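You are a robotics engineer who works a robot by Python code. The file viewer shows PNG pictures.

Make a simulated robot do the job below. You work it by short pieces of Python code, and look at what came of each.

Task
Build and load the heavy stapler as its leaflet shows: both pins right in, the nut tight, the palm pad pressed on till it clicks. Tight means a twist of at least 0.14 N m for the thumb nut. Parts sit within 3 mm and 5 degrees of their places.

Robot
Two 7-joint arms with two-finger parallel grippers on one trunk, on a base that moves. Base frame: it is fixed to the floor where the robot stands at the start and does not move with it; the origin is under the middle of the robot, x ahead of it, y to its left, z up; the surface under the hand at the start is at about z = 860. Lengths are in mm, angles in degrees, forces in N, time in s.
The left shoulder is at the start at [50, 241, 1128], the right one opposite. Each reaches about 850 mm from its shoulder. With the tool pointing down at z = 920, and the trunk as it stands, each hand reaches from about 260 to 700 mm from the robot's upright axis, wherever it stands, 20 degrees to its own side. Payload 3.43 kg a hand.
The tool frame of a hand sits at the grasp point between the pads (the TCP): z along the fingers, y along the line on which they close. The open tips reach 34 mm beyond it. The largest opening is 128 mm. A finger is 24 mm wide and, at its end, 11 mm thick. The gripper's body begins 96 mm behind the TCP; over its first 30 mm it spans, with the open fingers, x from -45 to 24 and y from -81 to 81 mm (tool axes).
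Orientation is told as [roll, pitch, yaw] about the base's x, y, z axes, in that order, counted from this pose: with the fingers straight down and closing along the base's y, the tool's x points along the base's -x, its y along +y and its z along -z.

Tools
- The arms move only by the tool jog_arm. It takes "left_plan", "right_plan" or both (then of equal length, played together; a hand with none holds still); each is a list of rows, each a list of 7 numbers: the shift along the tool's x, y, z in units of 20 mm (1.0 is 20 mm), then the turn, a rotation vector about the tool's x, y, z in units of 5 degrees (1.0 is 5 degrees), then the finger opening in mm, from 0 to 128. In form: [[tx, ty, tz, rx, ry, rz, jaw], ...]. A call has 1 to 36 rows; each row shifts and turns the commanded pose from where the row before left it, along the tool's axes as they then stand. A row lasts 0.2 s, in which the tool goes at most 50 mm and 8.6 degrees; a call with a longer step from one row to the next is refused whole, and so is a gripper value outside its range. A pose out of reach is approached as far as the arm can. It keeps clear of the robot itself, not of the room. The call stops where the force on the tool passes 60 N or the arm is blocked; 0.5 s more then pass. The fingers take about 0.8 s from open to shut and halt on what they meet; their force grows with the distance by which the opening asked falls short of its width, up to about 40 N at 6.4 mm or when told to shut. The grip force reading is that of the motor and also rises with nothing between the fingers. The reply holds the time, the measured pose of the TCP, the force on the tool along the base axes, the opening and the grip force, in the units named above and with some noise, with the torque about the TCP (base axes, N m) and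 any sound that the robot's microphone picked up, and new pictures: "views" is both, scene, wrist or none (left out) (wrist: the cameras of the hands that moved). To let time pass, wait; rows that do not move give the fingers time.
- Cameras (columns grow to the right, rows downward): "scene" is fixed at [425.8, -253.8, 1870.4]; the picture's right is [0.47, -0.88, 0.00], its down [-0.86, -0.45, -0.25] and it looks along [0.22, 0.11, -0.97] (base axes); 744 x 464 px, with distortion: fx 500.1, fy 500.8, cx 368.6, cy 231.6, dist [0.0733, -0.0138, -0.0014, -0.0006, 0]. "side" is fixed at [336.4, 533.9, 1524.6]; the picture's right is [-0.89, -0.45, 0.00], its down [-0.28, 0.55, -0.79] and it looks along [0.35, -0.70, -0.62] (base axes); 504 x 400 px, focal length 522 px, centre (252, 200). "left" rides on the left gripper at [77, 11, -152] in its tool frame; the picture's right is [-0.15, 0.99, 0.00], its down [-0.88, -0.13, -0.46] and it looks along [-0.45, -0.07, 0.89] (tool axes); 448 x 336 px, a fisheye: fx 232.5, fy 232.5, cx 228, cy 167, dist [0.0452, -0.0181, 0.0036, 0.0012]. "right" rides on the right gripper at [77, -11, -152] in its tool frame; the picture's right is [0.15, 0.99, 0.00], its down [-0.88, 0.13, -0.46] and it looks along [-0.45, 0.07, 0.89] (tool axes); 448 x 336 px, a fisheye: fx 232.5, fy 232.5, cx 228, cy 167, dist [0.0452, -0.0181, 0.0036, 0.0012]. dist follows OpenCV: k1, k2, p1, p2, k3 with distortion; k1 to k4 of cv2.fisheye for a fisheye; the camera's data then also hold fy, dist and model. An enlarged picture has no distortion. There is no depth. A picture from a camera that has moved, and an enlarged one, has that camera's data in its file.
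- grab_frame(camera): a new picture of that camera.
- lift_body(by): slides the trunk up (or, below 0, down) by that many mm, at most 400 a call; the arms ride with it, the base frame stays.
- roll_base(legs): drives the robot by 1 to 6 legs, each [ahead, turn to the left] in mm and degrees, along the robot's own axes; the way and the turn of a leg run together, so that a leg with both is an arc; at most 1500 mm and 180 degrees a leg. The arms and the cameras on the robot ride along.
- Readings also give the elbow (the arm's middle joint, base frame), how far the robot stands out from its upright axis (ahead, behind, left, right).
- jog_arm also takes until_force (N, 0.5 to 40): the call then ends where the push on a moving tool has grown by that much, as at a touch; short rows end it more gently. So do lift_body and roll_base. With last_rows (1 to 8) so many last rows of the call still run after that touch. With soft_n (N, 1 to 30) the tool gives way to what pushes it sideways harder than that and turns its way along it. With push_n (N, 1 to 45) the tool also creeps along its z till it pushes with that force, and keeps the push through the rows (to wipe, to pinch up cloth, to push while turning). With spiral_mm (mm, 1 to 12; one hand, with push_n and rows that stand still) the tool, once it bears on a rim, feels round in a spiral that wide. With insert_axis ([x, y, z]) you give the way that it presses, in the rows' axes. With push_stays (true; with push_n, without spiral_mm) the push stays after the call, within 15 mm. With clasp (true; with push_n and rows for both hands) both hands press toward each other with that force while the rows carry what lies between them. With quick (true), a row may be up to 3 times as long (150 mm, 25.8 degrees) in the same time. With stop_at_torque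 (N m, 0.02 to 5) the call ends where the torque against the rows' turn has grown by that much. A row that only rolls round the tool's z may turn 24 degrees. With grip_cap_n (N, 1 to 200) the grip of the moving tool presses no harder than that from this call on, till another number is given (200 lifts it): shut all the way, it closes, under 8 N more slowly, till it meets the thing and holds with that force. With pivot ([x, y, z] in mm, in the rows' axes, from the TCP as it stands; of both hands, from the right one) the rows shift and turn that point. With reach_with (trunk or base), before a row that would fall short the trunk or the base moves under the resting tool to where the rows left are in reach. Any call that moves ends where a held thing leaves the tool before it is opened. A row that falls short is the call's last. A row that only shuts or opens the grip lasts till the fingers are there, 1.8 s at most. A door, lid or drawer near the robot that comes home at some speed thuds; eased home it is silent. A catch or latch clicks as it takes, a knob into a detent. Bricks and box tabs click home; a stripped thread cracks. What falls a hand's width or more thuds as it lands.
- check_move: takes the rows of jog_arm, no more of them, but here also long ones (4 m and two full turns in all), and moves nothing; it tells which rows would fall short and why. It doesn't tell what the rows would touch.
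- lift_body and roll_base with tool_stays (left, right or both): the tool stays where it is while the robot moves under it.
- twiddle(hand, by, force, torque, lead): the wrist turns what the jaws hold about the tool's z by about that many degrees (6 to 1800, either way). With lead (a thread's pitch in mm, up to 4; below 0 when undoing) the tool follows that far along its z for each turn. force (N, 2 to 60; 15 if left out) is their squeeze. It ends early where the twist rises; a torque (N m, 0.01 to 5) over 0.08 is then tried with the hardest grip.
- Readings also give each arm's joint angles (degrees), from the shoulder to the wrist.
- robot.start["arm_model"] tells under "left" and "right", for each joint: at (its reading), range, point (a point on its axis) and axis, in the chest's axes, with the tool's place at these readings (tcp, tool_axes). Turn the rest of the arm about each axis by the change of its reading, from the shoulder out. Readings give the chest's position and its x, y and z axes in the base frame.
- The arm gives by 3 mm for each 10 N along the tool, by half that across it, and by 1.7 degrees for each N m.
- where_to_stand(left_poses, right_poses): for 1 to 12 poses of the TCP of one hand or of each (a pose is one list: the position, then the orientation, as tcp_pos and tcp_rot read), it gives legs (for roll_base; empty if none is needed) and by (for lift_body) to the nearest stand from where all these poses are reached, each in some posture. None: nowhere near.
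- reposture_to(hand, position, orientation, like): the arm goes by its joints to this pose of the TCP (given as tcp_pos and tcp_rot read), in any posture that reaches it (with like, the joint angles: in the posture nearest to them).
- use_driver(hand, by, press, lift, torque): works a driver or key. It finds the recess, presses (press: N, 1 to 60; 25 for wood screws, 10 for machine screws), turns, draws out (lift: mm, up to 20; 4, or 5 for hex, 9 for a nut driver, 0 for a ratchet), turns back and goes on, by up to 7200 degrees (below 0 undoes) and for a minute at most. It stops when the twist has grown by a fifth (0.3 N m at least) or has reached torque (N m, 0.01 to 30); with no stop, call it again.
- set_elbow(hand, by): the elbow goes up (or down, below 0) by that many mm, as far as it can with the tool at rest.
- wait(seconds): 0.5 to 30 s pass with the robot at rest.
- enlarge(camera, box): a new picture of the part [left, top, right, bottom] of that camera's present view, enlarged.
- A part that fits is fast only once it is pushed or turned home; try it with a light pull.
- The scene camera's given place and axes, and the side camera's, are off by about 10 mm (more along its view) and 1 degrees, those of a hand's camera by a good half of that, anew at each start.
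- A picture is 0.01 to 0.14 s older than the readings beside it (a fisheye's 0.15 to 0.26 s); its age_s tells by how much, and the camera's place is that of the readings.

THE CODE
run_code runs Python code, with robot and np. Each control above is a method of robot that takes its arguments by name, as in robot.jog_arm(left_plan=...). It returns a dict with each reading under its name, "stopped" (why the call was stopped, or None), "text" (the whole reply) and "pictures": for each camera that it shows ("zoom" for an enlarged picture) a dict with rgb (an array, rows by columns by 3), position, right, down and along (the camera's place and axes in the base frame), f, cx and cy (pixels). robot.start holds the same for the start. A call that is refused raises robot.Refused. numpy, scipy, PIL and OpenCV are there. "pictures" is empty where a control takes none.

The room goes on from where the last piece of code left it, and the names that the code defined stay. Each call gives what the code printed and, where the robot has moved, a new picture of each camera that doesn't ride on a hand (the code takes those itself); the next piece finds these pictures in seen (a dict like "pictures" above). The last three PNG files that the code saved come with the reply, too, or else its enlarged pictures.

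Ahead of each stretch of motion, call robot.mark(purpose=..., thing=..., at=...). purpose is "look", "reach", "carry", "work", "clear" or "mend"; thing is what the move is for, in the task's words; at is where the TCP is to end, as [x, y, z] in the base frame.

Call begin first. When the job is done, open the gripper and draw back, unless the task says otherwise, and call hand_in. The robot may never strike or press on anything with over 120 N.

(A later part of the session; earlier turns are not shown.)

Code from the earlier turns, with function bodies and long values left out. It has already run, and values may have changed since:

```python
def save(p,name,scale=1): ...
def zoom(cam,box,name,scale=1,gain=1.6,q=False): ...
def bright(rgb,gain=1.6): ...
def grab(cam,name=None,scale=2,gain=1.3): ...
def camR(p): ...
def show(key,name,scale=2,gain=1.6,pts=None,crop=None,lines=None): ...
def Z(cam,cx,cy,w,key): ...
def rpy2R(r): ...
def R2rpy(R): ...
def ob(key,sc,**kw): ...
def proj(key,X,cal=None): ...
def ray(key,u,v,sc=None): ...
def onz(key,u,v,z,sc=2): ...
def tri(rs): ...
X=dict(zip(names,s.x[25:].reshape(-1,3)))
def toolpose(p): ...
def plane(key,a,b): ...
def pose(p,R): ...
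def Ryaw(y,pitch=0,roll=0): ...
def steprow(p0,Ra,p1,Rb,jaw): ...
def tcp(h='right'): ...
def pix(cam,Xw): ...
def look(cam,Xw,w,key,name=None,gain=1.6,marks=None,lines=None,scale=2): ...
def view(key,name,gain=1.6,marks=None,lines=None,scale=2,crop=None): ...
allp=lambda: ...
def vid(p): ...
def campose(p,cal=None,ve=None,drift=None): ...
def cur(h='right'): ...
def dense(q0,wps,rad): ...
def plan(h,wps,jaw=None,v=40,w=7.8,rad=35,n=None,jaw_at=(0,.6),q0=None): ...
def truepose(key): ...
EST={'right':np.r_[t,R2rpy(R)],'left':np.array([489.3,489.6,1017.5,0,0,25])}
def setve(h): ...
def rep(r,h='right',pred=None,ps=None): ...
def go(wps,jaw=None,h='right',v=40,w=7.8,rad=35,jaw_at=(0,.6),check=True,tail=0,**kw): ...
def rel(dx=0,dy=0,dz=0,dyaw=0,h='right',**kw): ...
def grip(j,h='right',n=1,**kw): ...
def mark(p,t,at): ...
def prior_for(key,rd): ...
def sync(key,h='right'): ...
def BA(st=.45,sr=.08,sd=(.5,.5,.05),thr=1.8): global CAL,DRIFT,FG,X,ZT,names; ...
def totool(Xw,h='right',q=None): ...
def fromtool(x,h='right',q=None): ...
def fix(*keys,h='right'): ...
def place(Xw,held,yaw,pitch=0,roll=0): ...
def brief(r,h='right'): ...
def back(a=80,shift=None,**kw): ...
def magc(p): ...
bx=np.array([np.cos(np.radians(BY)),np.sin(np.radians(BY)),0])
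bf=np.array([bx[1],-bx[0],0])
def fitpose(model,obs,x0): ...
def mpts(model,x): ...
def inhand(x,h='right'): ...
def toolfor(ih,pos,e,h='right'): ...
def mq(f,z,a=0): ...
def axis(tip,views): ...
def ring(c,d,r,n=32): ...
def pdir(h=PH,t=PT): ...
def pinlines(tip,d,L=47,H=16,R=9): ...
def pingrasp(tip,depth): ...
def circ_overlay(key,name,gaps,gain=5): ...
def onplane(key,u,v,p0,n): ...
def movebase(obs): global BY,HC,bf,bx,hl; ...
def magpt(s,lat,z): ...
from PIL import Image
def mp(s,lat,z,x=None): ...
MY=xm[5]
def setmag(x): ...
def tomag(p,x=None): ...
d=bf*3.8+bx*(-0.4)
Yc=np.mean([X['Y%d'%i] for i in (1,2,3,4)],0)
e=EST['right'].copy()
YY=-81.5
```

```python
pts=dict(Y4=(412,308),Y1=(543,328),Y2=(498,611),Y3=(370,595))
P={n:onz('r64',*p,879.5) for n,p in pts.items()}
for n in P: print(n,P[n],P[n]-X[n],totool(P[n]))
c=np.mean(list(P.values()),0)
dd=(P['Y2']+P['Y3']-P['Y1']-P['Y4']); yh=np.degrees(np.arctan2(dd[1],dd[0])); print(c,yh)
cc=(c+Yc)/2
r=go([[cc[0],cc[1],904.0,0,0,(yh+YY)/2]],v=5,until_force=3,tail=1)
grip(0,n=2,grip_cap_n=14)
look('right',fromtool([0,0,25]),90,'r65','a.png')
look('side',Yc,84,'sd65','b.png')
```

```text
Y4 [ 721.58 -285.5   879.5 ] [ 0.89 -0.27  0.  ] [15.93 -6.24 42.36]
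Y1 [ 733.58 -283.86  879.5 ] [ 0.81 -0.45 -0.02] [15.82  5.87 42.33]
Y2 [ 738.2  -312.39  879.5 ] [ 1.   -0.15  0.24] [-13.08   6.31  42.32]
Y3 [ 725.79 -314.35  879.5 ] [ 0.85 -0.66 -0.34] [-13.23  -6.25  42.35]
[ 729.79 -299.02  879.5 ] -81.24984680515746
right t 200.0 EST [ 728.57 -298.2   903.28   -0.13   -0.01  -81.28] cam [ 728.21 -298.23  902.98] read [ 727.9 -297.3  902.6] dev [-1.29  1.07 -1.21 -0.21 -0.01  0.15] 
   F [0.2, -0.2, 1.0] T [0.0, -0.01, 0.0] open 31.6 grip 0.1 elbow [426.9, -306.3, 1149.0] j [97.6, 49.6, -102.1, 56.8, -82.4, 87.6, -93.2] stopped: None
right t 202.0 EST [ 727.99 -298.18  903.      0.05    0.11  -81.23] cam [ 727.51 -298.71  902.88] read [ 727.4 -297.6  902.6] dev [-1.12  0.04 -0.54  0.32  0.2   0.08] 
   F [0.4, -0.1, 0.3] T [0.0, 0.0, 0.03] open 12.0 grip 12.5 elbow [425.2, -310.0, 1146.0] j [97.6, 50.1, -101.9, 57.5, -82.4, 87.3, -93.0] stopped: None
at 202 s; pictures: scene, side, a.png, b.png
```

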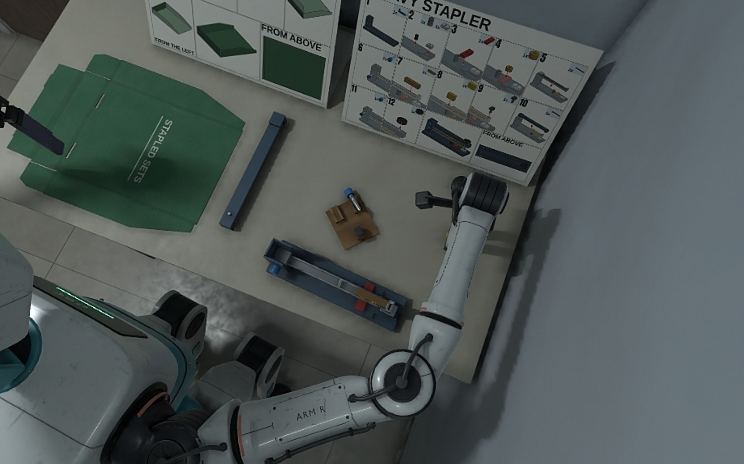

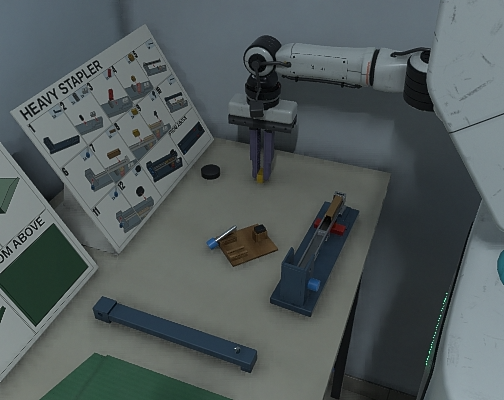

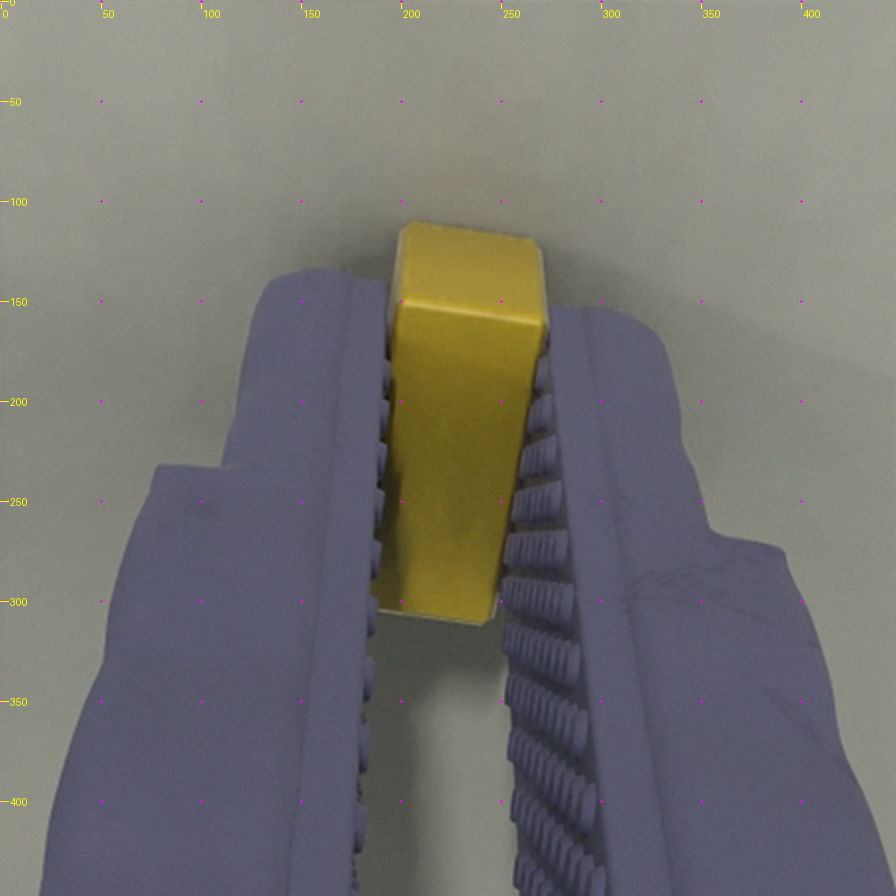

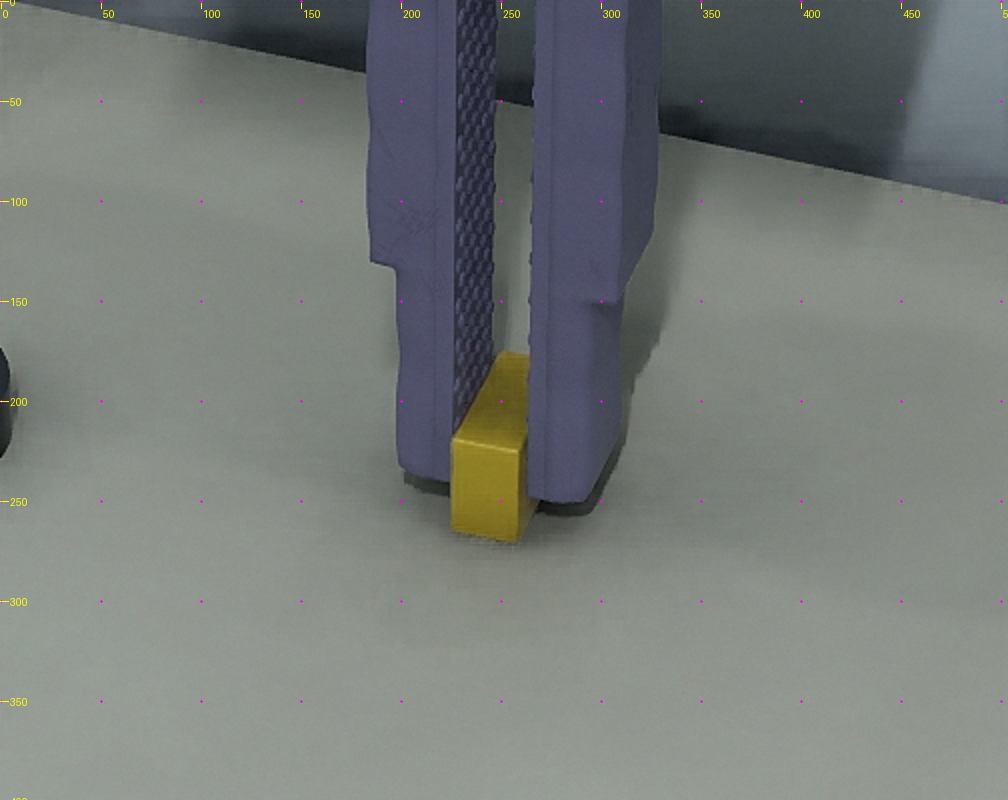

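```python
Q=[totool(onz('r65',*p,879.5)) for p in [(400,301),(544,322),(490,624)]]; print(Q)
hy=np.array([(Q[1][0]+Q[2][0])/2,-0.1,43.6]); print(hy)
tgt=place(mp(142,-0.2,23.5),hy,MY)
mark('carry','pusher',place(mp(142,-0.2,2),hy,MY)[:3])
e=EST['right']
r=go([[e[0],e[1],975,0,0,e[5]],[tgt[0]+8,tgt[1]-6,1000,0,0,MY],[tgt[0],tgt[1],tgt[2]+10,0,0,MY],list(tgt)],tail=3)
look('right',mp(140,0,15),90,'r66','a.png')
look('side',mp(150,0,20),84,'sd66','b.png')
```

```text
[array([13.96, -6.06, 23.52]), array([13.88,  6.12, 23.53]), array([-15.11,   6.16,  23.47])]
[-0.61 -0.1  43.6 ]
right t 204.7 EST [ 536.06 -159.25  967.72   -0.01    0.03  -88.66] cam [ 535.87 -158.98  967.52] read [ 536.3 -159.9  967.7] dev [ 0.25 -1.81 -1.02 -0.01  0.04 -0.04] 
   F [0.4, -0.3, -0.6] T [-0.02, 0.01, 0.04] open 12.0 grip 12.4 elbow [320.0, -368.5, 1172.0] j [113.4, 71.2, -100.9, 120.6, -77.8, 96.0, -43.0] stopped: None
at 205 s; pictures: scene, side, a.png, b.png
```

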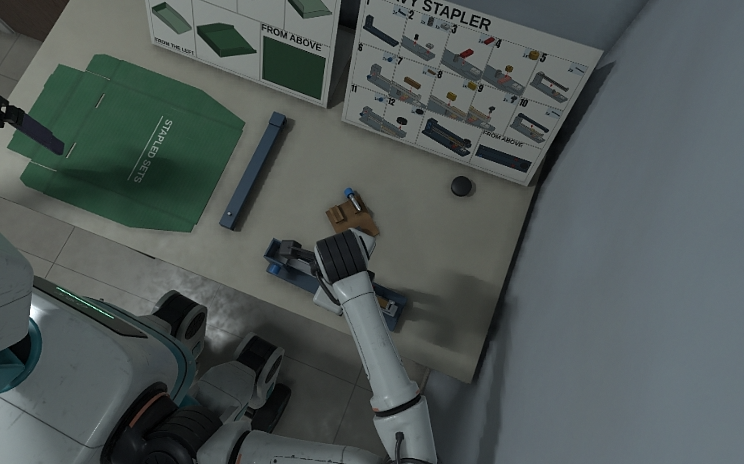

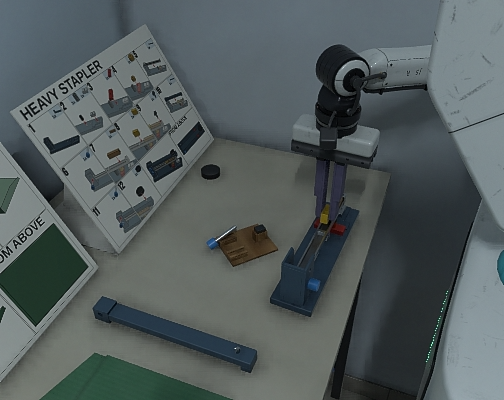

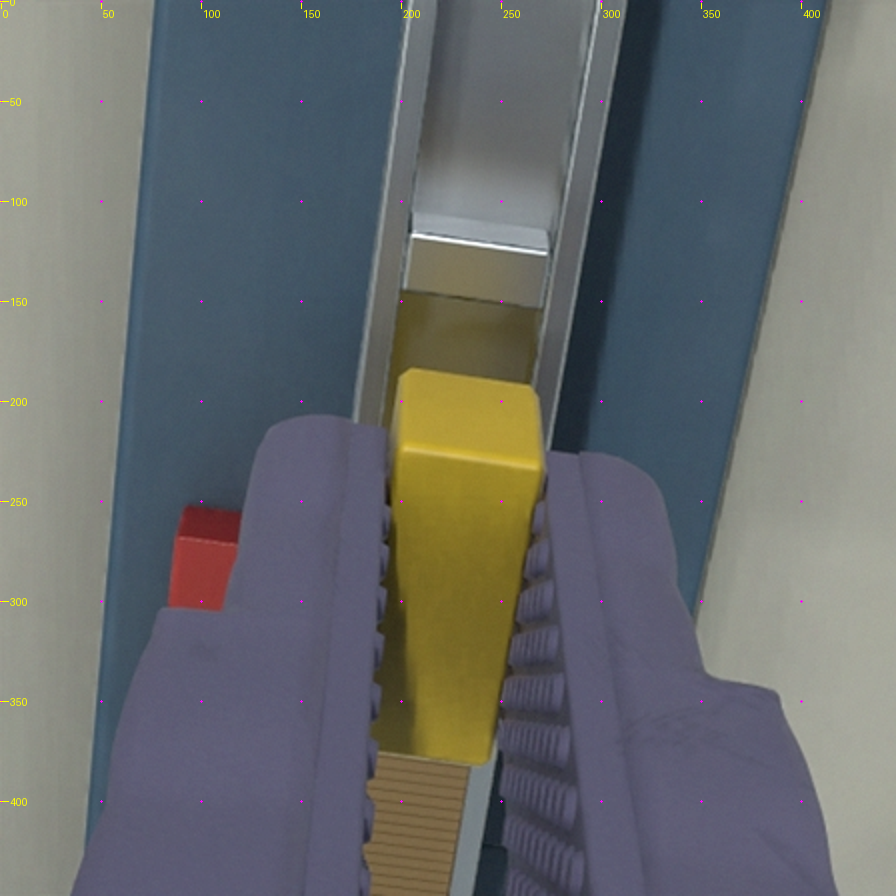

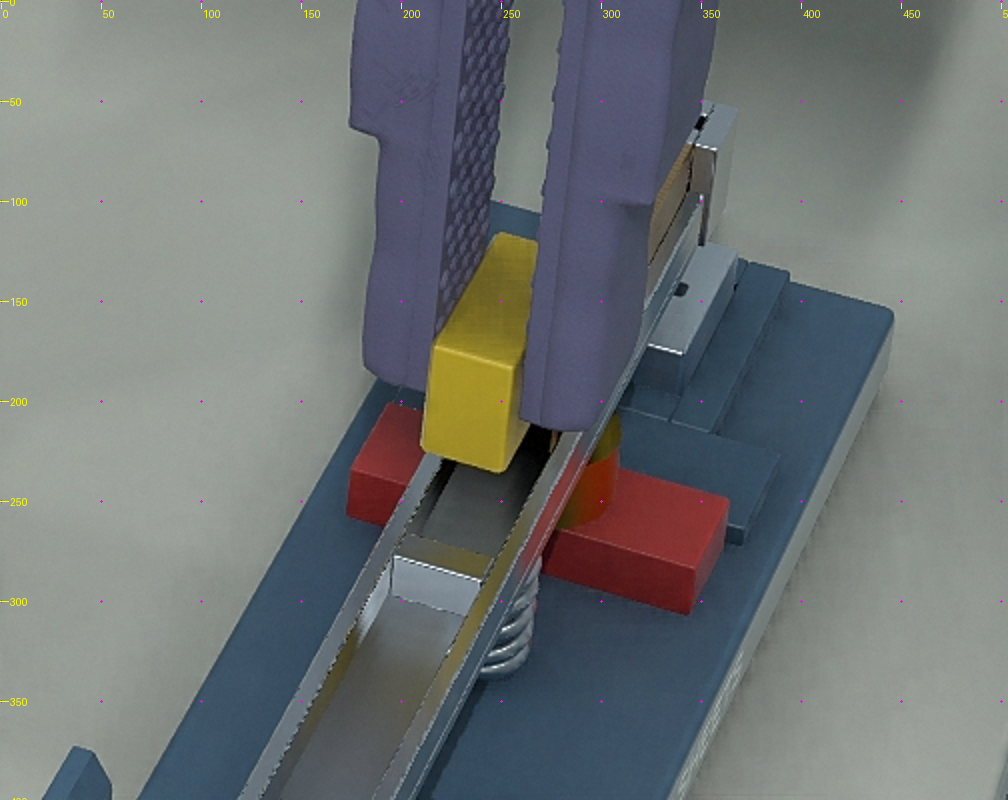

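```python
ob('r66',2,mDRL=(549,250),mDRR=(411,231),mDFL=(541,308),mDFR=(404,289))
fix('r66')
for n,a,b in [('top+',(432,345),(543,468)),('top-',(511,367),(401,447)),('ftop+',(498,232),(489,765)),('DRL',(393,555),(549,250)),('DRR',(484,581),(411,231)),('DFL',(407,532),(541,308)),('DFR',(497,557),(404,289))]:
    p=tri([ray('sd66',*a,2),ray('r66',*b,2)]); print(n,tomag(p),totool(p))
print(tomag(fromtool(hy)))
for n,a,b in [('top+',(425,425),(641,360)),('top-',(503,446),(605,433)),('DFL',(347,597),(460,281)),('DFR',(436,621),(423,358))]:
    p=tri([ray('sd64',*a,2),ray('sc64',*b,2)]); print(n,tomag(p))
```

```text
fix [-0.42 -1.05  0.21 -0.01  0.01 -0.01] res 1.342093987408731
EST [ 535.63 -160.3   967.93   -0.02    0.02  -88.67]
top+ [129.68   5.66  43.92] [14.29  6.44 22.56]
top- [129.42  -6.4   43.97] [14.54 -5.61 22.26]
ftop+ [158.27   5.44  44.26] [-14.3    6.25  22.31]
DRL [120.     6.44  11.28] [24.09  6.54 55.18]
DRR [120.25  -7.12  10.81] [23.83 -7.02 55.37]
DFL [125.76   6.47  11.2 ] [18.33  6.57 55.28]
DFR [125.91  -7.09  10.93] [18.16 -6.99 55.27]
[144.65  -0.46  22.81]
Traceback (most recent call last):
  File "code99", line 8, in <module>
    p=tri([ray('sd64',*a,2),ray('sc64',*b,2)]); print(n,tomag(p))
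           ~~~^^^^^^^^^^^^^
  File "code13", line 41, in ray
    p=P[key]; o,R=campose(p); d=R@np.array([(u-p['cx'])/p['f'],(v-p['cy'])/p['f'],1]); return o,d/np.linalg.norm(d)
      ~^^^^^
KeyError: 'sd64'
at 205 s; pictures: none, as the robot has not moved
```

```python
for k in ['Y1','Y2','Y3','Y4']: P.pop(k,None)
import types, dis
def gl(code):
    s={i.argval for i in dis.get_instructions(code) if i.opname in('LOAD_GLOBAL','STORE_GLOBAL')}
    for c_ in code.co_consts:
        if isinstance(c_,types.CodeType): s|=gl(c_)
    return s
G_=globals(); used={}
for n_,f_ in list(G_.items()):
    if isinstance(f_,types.FunctionType) and f_.__globals__ is G_:
        for g_ in gl(f_.__code__):
            if g_ in G_: used.setdefault(g_,[]).append(n_)
for g_,v_ in sorted(used.items()): print(g_,type(G_[g_]).__name__,v_ if len(v_)<6 else len(v_))
print(P.keys())
```

```text
BN list ['movebase']
BY float64 ['mq', 'movebase']
CAL dict ['campose', 'BA']
CAMS list ['BA']
DRIFT ndarray ['campose', 'BA']
EST dict 10
FG ndarray ['BA']
FO list ['BA']
HC ndarray ['mq', 'movebase', 'magpt']
Image module ['save', 'show']
ImageDraw module ['show']
JAW dict ['plan', 'go', 'grip']
LOG list ['BA', 'rep']
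LOOSE dict ['BA']
MAG dict ['setmag']
MR dict ['toolpose']
MT dict ['toolpose']
OBS list ['ob', 'BA', 'fix']
P dict 8
PH float ['pingrasp']
PT float ['pingrasp']
R0 ndarray ['rpy2R', 'R2rpy']
R2rpy function ['pose', 'cur', 'sync', 'toolfor']
Rot type 16
SIG dict ['rep', 'sync']
VE dict 6
VP dict ['BA']
X dict 7
YAW dict ['cur', 'rep', 'go']
Z function ['look']
ZFIX dict ['BA']
ZS float64 ['magpt']
ZT float64 ['BA', 'magc']
bf ndarray ['mq', 'movebase', 'magpt']
bright function ['grab', 'show']
bx ndarray ['mq', 'circ_overlay', 'movebase', 'magpt']
camR function ['campose', 'toolpose']
campose function ['proj', 'ray', 'BA', 'pix']
cur function ['plan', 'rep']
dense function ['plan']
dis module ['gl']
e0 ndarray ['res']
gc ndarray ['magc']
gl function ['gl']
go function ['rel']
hl ndarray ['circ_overlay', 'movebase']
hu tuple ['res']
ih tuple ['mq']
k str ['res']
least_squares function ['BA', 'fix', 'fitpose', 'movebase']
md ndarray ['magc']
mp function ['setmag']
mperp ndarray ['magc']
names list ['BA']
np module 44
pix function ['look']
place function ['pingrasp']
plan function ['go']
prior_for function ['BA']
proj function ['res', 'view', 'fix', 'fitpose', 'movebase']
ray function ['onz', 'BA', 'plane', 'axis', 'onplane']
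rep function ['go', 'grip']
ring function ['pinlines', 'circ_overlay']
robot Robot 10
rpy2R function 9
save function ['zoom', 'grab']
setve function ['rep']
show function ['view']
steprow function ['plan', 'go']
sync function ['fix']
tcp function ['cur']
toolfor function ['mq']
toolpose function ['BA', 'tcp', 'truepose', 'setve', 'prior_for']
totool function ['inhand']
tri function ['BA']
truepose function ['sync']
types module ['gl']
v_ list ['res']
vid function ['campose', 'BA', 'truepose', 'setve', 'fix']
view function ['look', 'circ_overlay']
xm ndarray ['mp', 'tomag']
dict_keys(['r65', 'sd65', 'r66', 'sd66'])
at 205 s; pictures: none, as the robot has not moved
```

```python
hy=np.array([0.05,0.2,43.2]); print(tomag(fromtool(hy)))
w_=[place(mp(141.0,-0.3,20.3),hy,MY),place(mp(141.2,-0.3,17),hy,MY),place(mp(142.2,-0.3,12),hy,MY),place(mp(142.1,-0.3,2.0),hy,MY)]
r=go([list(a) for a in w_],v=3,rad=1,until_force=2.5,tail=2)
print(tomag(fromtool(hy)))
look('right',mp(140,0,15),90,'r67','a.png')
look('side',mp(150,0,20),84,'sd67','b.png')
```

```text
[143.99  -0.17  23.21]
right t 206.9 EST [ 535.47 -157.05  955.17   -0.08   -0.11  -88.56] cam [ 536.14 -157.21  955.04] read [ 534.8 -156.9  955.3] dev None 
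   F [-1.1, 0.0, 0.1] T [-0.02, 0.0, -0.02] open 12.0 grip 12.5 elbow [322.9, -371.5, 1164.1] j [111.6, 71.2, -101.3, 121.5, -79.3, 94.3, -42.3] stopped: stopped in row 9 (right hand): the force on the tool changed by as much as was asked; the commanded pose now lies on the row's line, as far along as the tool got
   > stopped in row 9 (right hand): the force on the tool changed by as much as was asked; the commanded pose now lies on the row's line, as far along as the tool got
[140.88  -0.03  10.44]
at 207 s; pictures: scene, side, a.png, b.png
```

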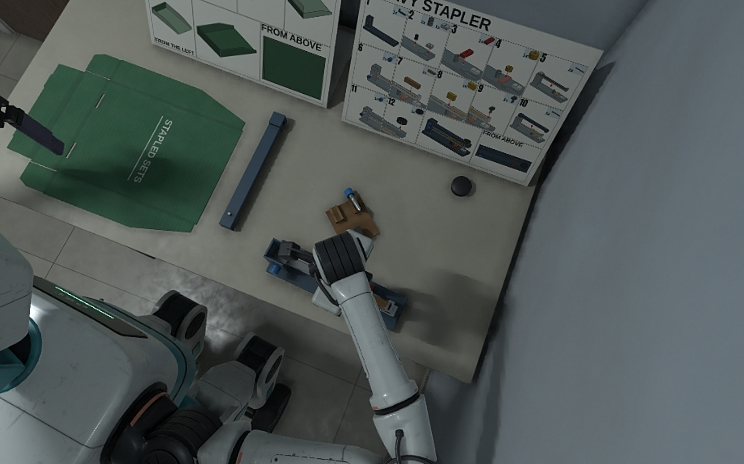

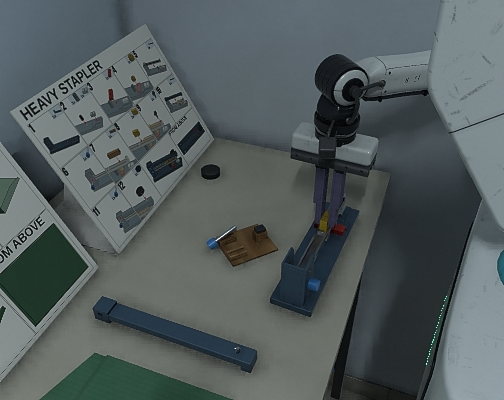

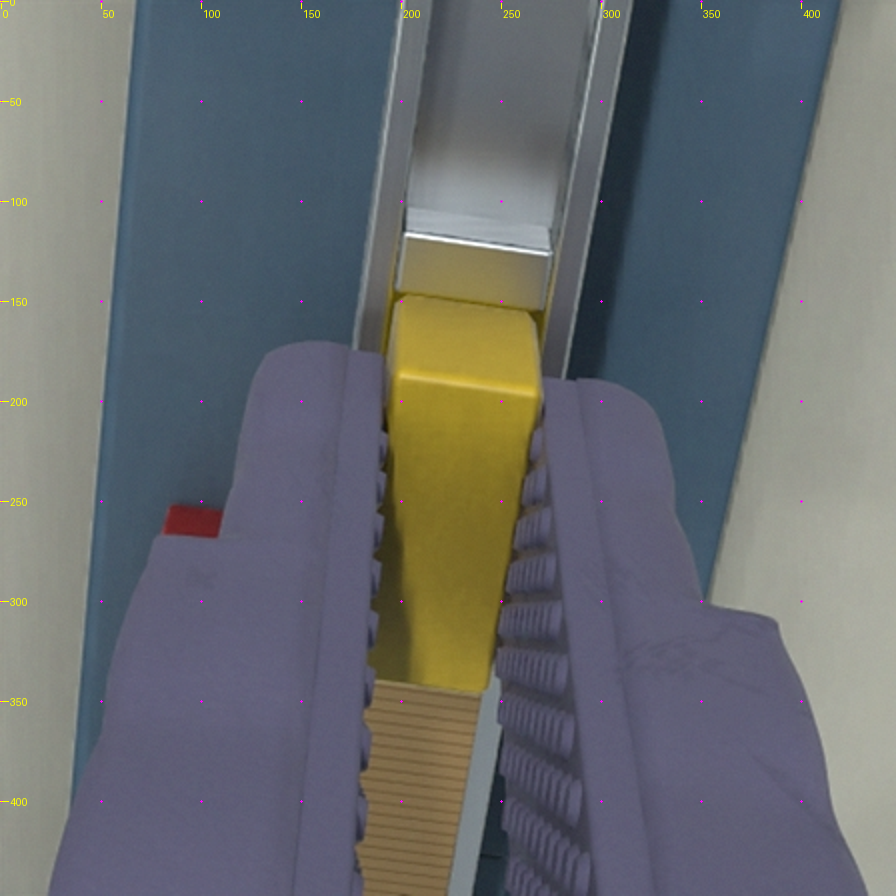

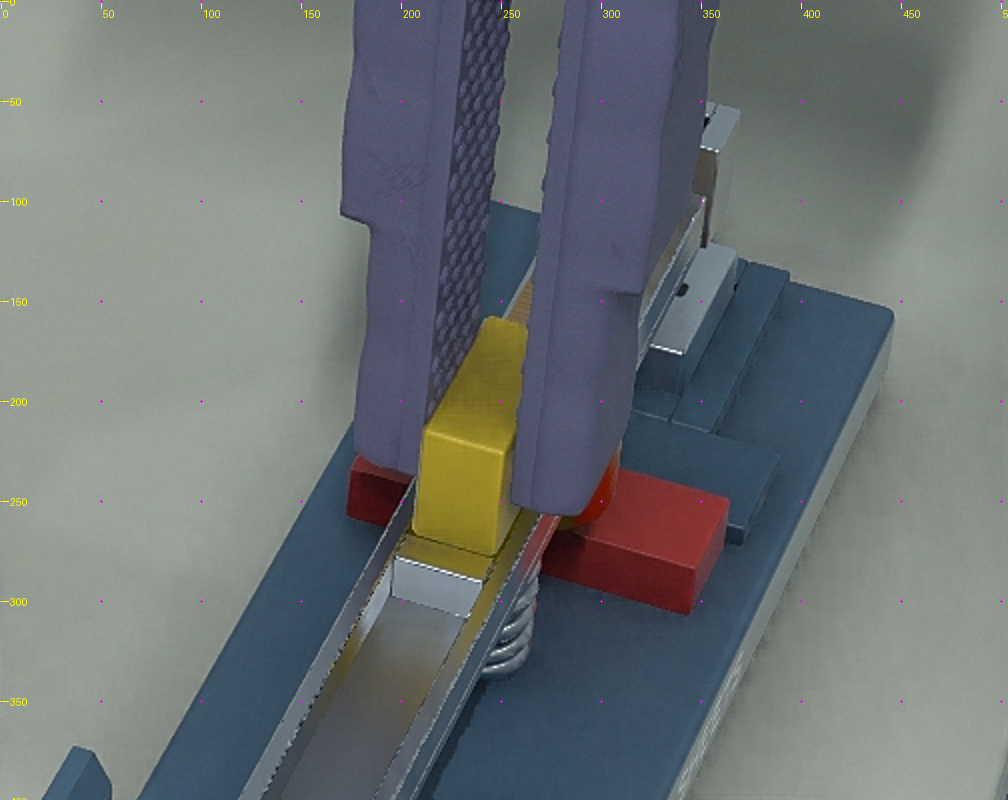

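```python
w_=[place(mp(142.3,-0.2,10.5),hy,MY),place(mp(142.4,-0.2,8),hy,MY),place(mp(142.2,-0.2,2.3),hy,MY)]
r=go([list(a) for a in w_],v=1.8,rad=0.3,until_force=3.5,tail=2)
print(tomag(fromtool(hy)))
look('right',mp(140,0,15),90,'r68','a.png')
look('side',mp(150,0,20),84,'sd68','b.png')
```

```text
right t 209.1 EST [ 535.51 -157.39  947.24   -0.04    0.02  -88.62] cam [ 536.49 -155.9   947.29] read [ 535.1 -157.4  947.5] dev [ 0.69  1.78  0.36 -0.06  0.04  0.01] 
   F [-0.1, -0.1, 1.9] T [0.02, 0.0, 0.01] open 12.0 grip 13.1 elbow [324.0, -371.0, 1164.4] j [110.6, 71.5, -101.7, 121.8, -80.3, 93.3, -42.3] stopped: None
[141.15   0.19   2.52]
at 209 s; pictures: scene, side, a.png, b.png
```

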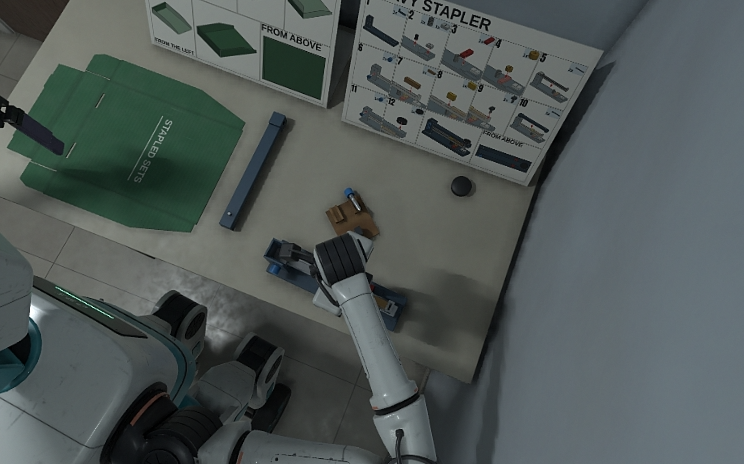

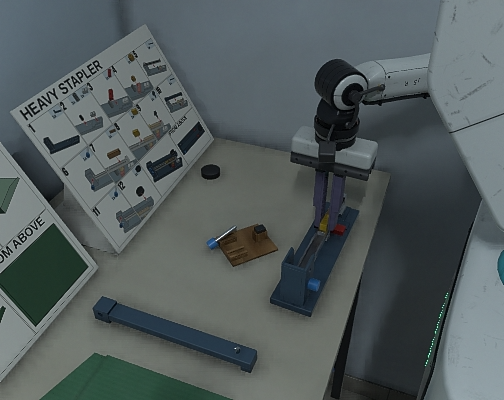

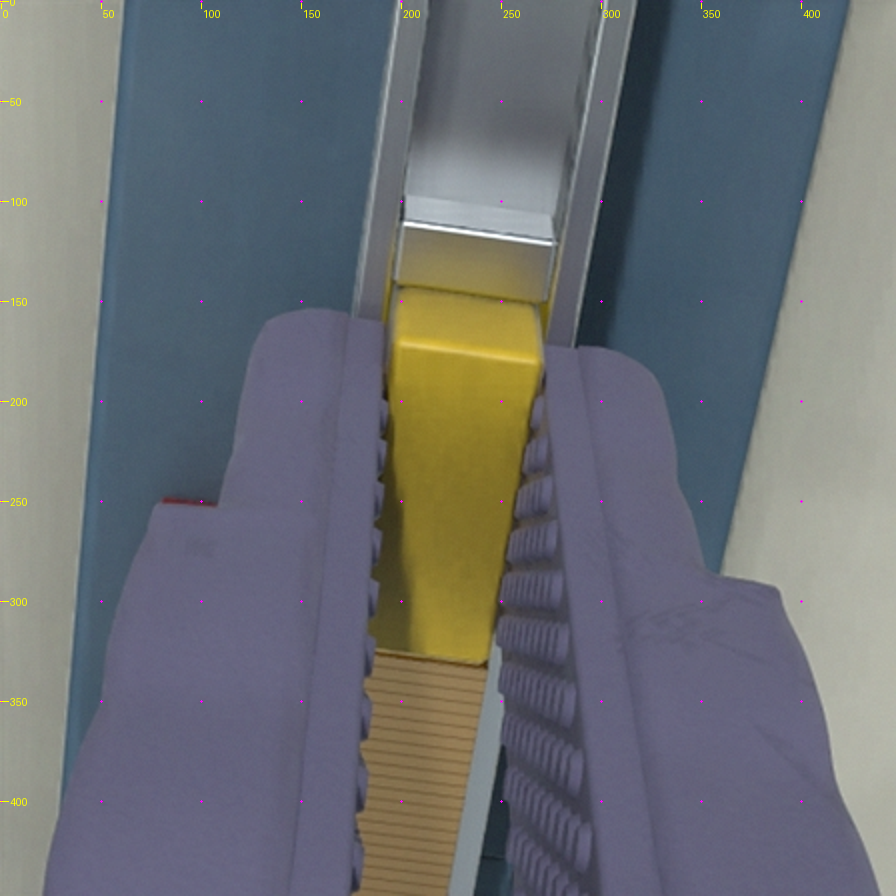

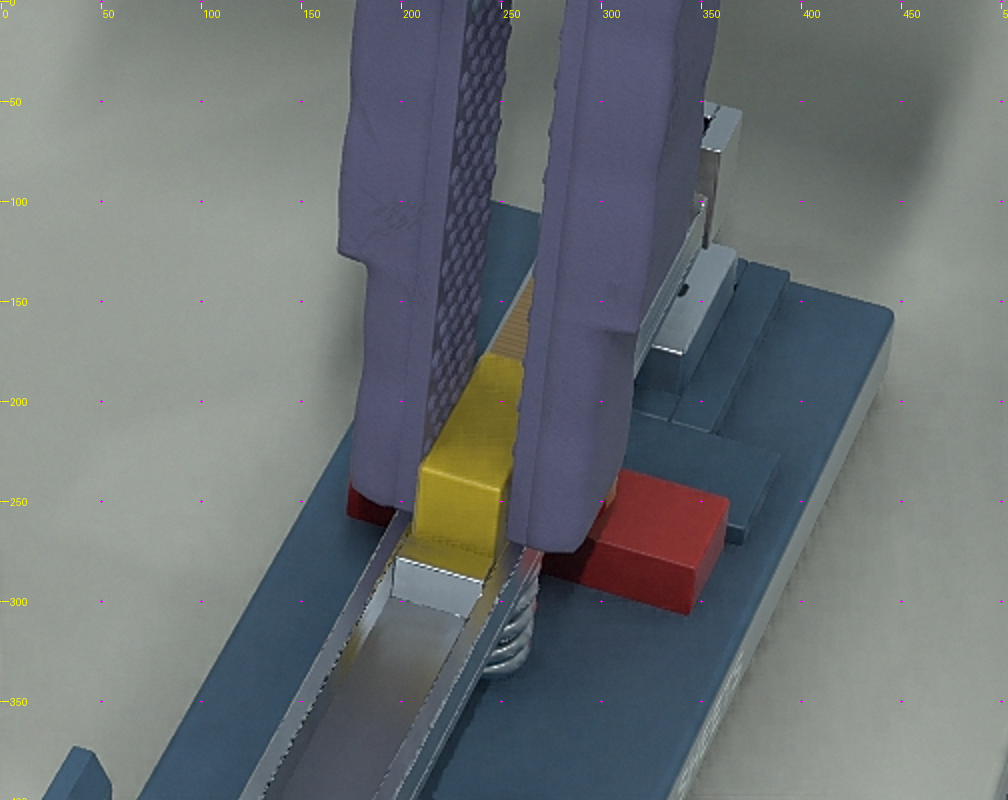

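```python
for n,a,b in [('top+',(421,465),(542,362)),('top-',(501,487),(398,341)),('DRL',(395,557),(554,241)),('DRR',(486,583),(402,220))]:
    p=tri([ray('sd68',*a,2),ray('r68',*b,2)]); print(n,tomag(p),totool(p))
Dc=np.mean([X['D%d'%i] for i in (1,2,3,4)],0)
look('side',Dc,84,'sd68d','a.png')
look('right',Dc,76,'r68d','b.png')
r=robot.enlarge(camera='scene',box=[450,80,574,157])
Image.fromarray(r['pictures']['zoom']['rgb']).resize((1488,928),Image.LANCZOS).point(lambda v:min(255,int(v*1.7))).save('c.png')
```

```text
top+ [126.82   5.58  23.59] [14.32  6.01 22.2 ]
top- [126.7   -6.61  23.58] [14.44 -6.18 21.95]
DRL [120.4    6.45  10.61] [20.78  6.62 35.17]
DRR [120.63  -7.18  10.14] [20.55 -7.01 35.36]
at 209 s; pictures: a.png, b.png, c.png
```

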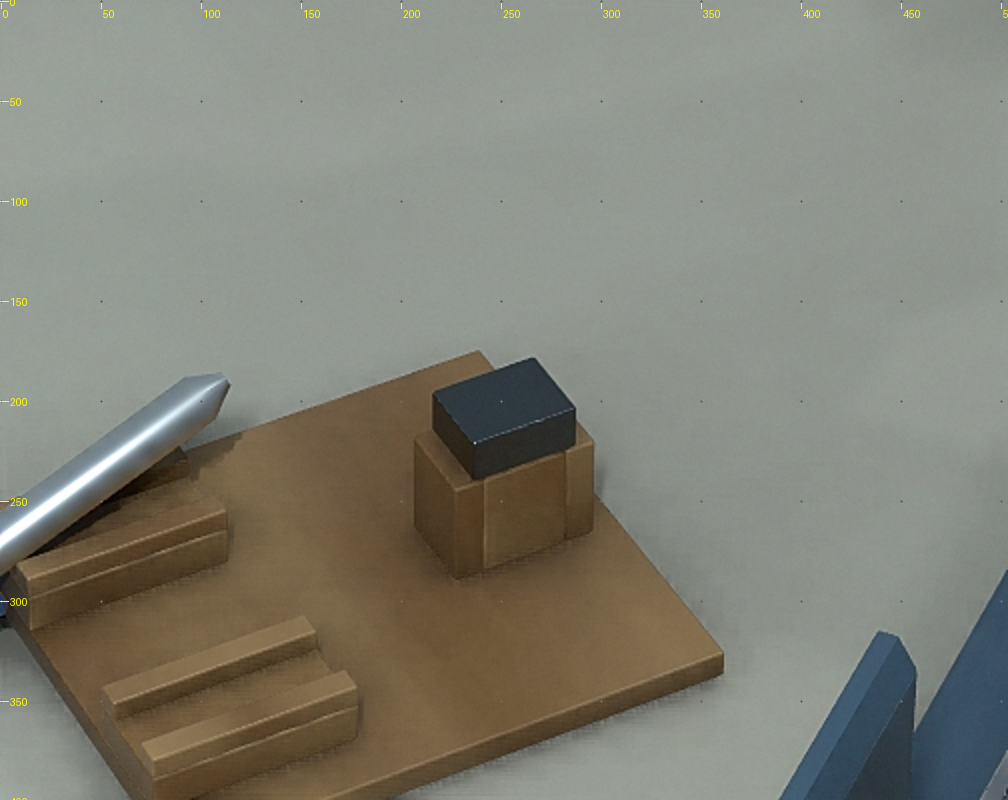

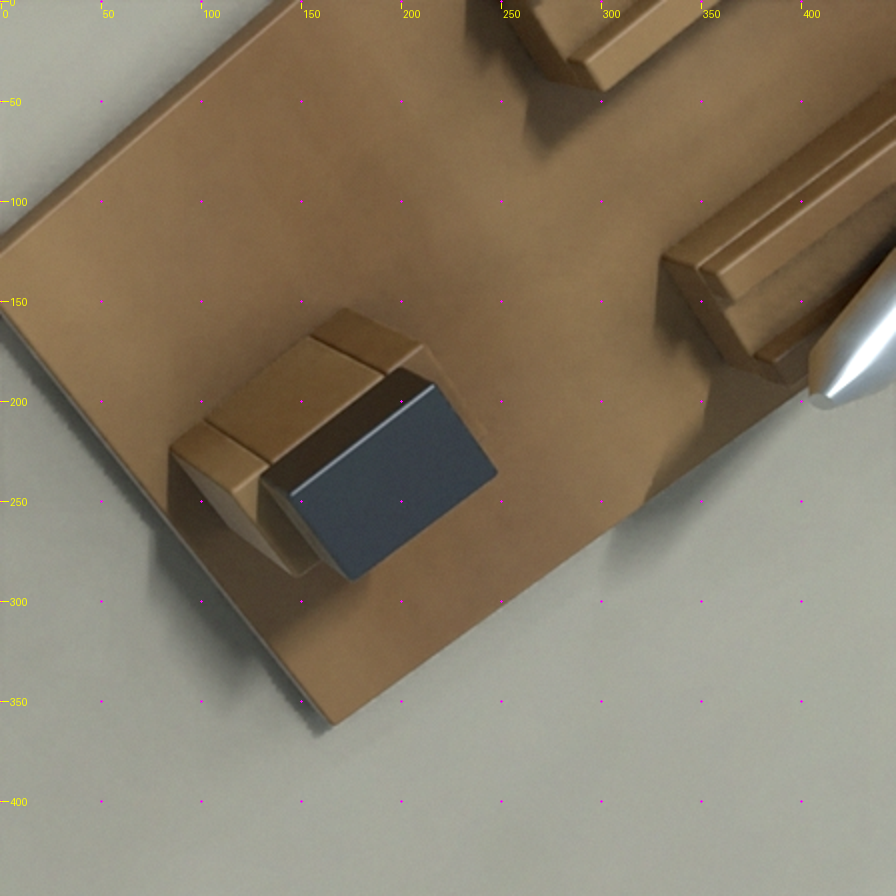

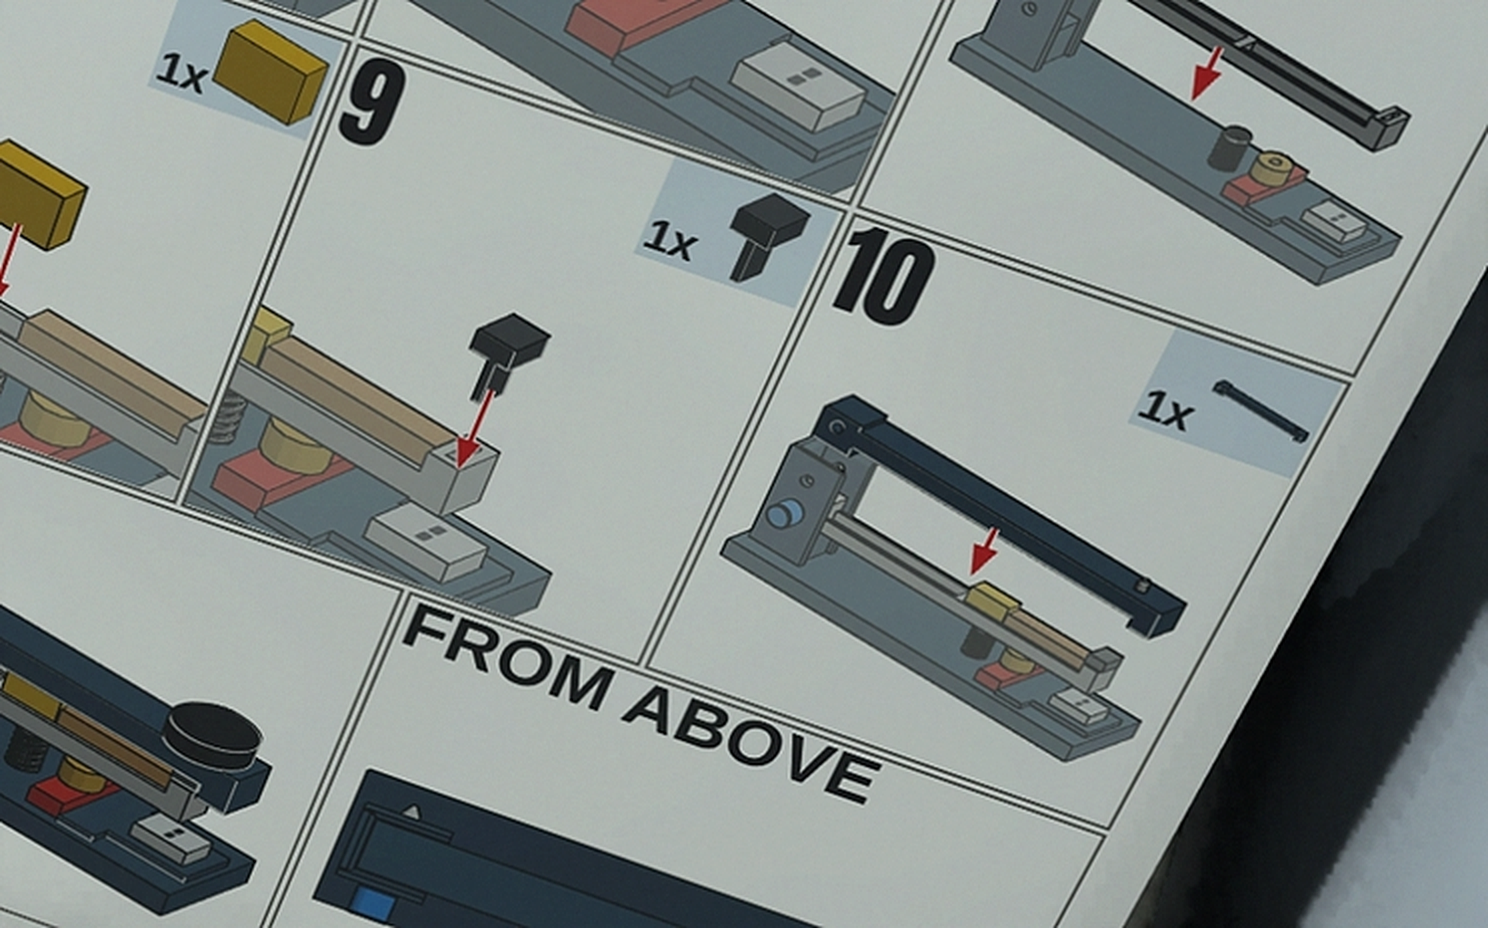

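```python
e=EST['right'].copy()
mark('clear','pusher',[e[0],e[1],980])
grip(24,n=1)
mark('reach','driver',[Dc[0],Dc[1],919])
DY=-126.5
r=go([[e[0],e[1],985,0,0,e[5]],[Dc[0]-3,Dc[1]-1,978,0,0,DY],[Dc[0],Dc[1],934,0,0,DY]],jaw=32,rad=22,tail=3)
look('right',Dc,90,'r69','a.png')
look('side',mp(180,0,10),84,'sd69','b.png')
look('scene',mp(180,0,10),124,'sc69','c.png')
```

```text
right t 209.9 EST [ 534.85 -157.21  947.03   -0.07   -0.01  -88.62] cam [ 534.09 -156.58  946.67] read [ 534.4 -157.5  947. ] dev [-1.26  0.35 -0.41 -0.06 -0.06  0.  ] 
   F [0.2, -0.6, 0.4] T [0.03, 0.03, -0.02] open 24.1 grip 0.1 elbow [323.0, -370.1, 1162.3] j [110.5, 71.5, -101.8, 121.9, -80.4, 93.2, -42.3] stopped: None
right t 212.2 EST [ 648.46 -121.68  934.62    0.      0.2  -126.56] cam [ 648.65 -120.53  934.09] read [ 648.5 -122.8  935.3] dev [ 1.07  0.12  0.69  0.    0.21 -0.07] 
   F [0.0, -0.3, -0.7] T [-0.03, 0.01, 0.02] open 32.2 grip 0.1 elbow [414.6, -314.8, 1179.1] j [105.7, 51.4, -103.2, 97.0, -80.4, 87.8, -10.1] stopped: None
at 212 s; pictures: scene, side, a.png, b.png, c.png
```

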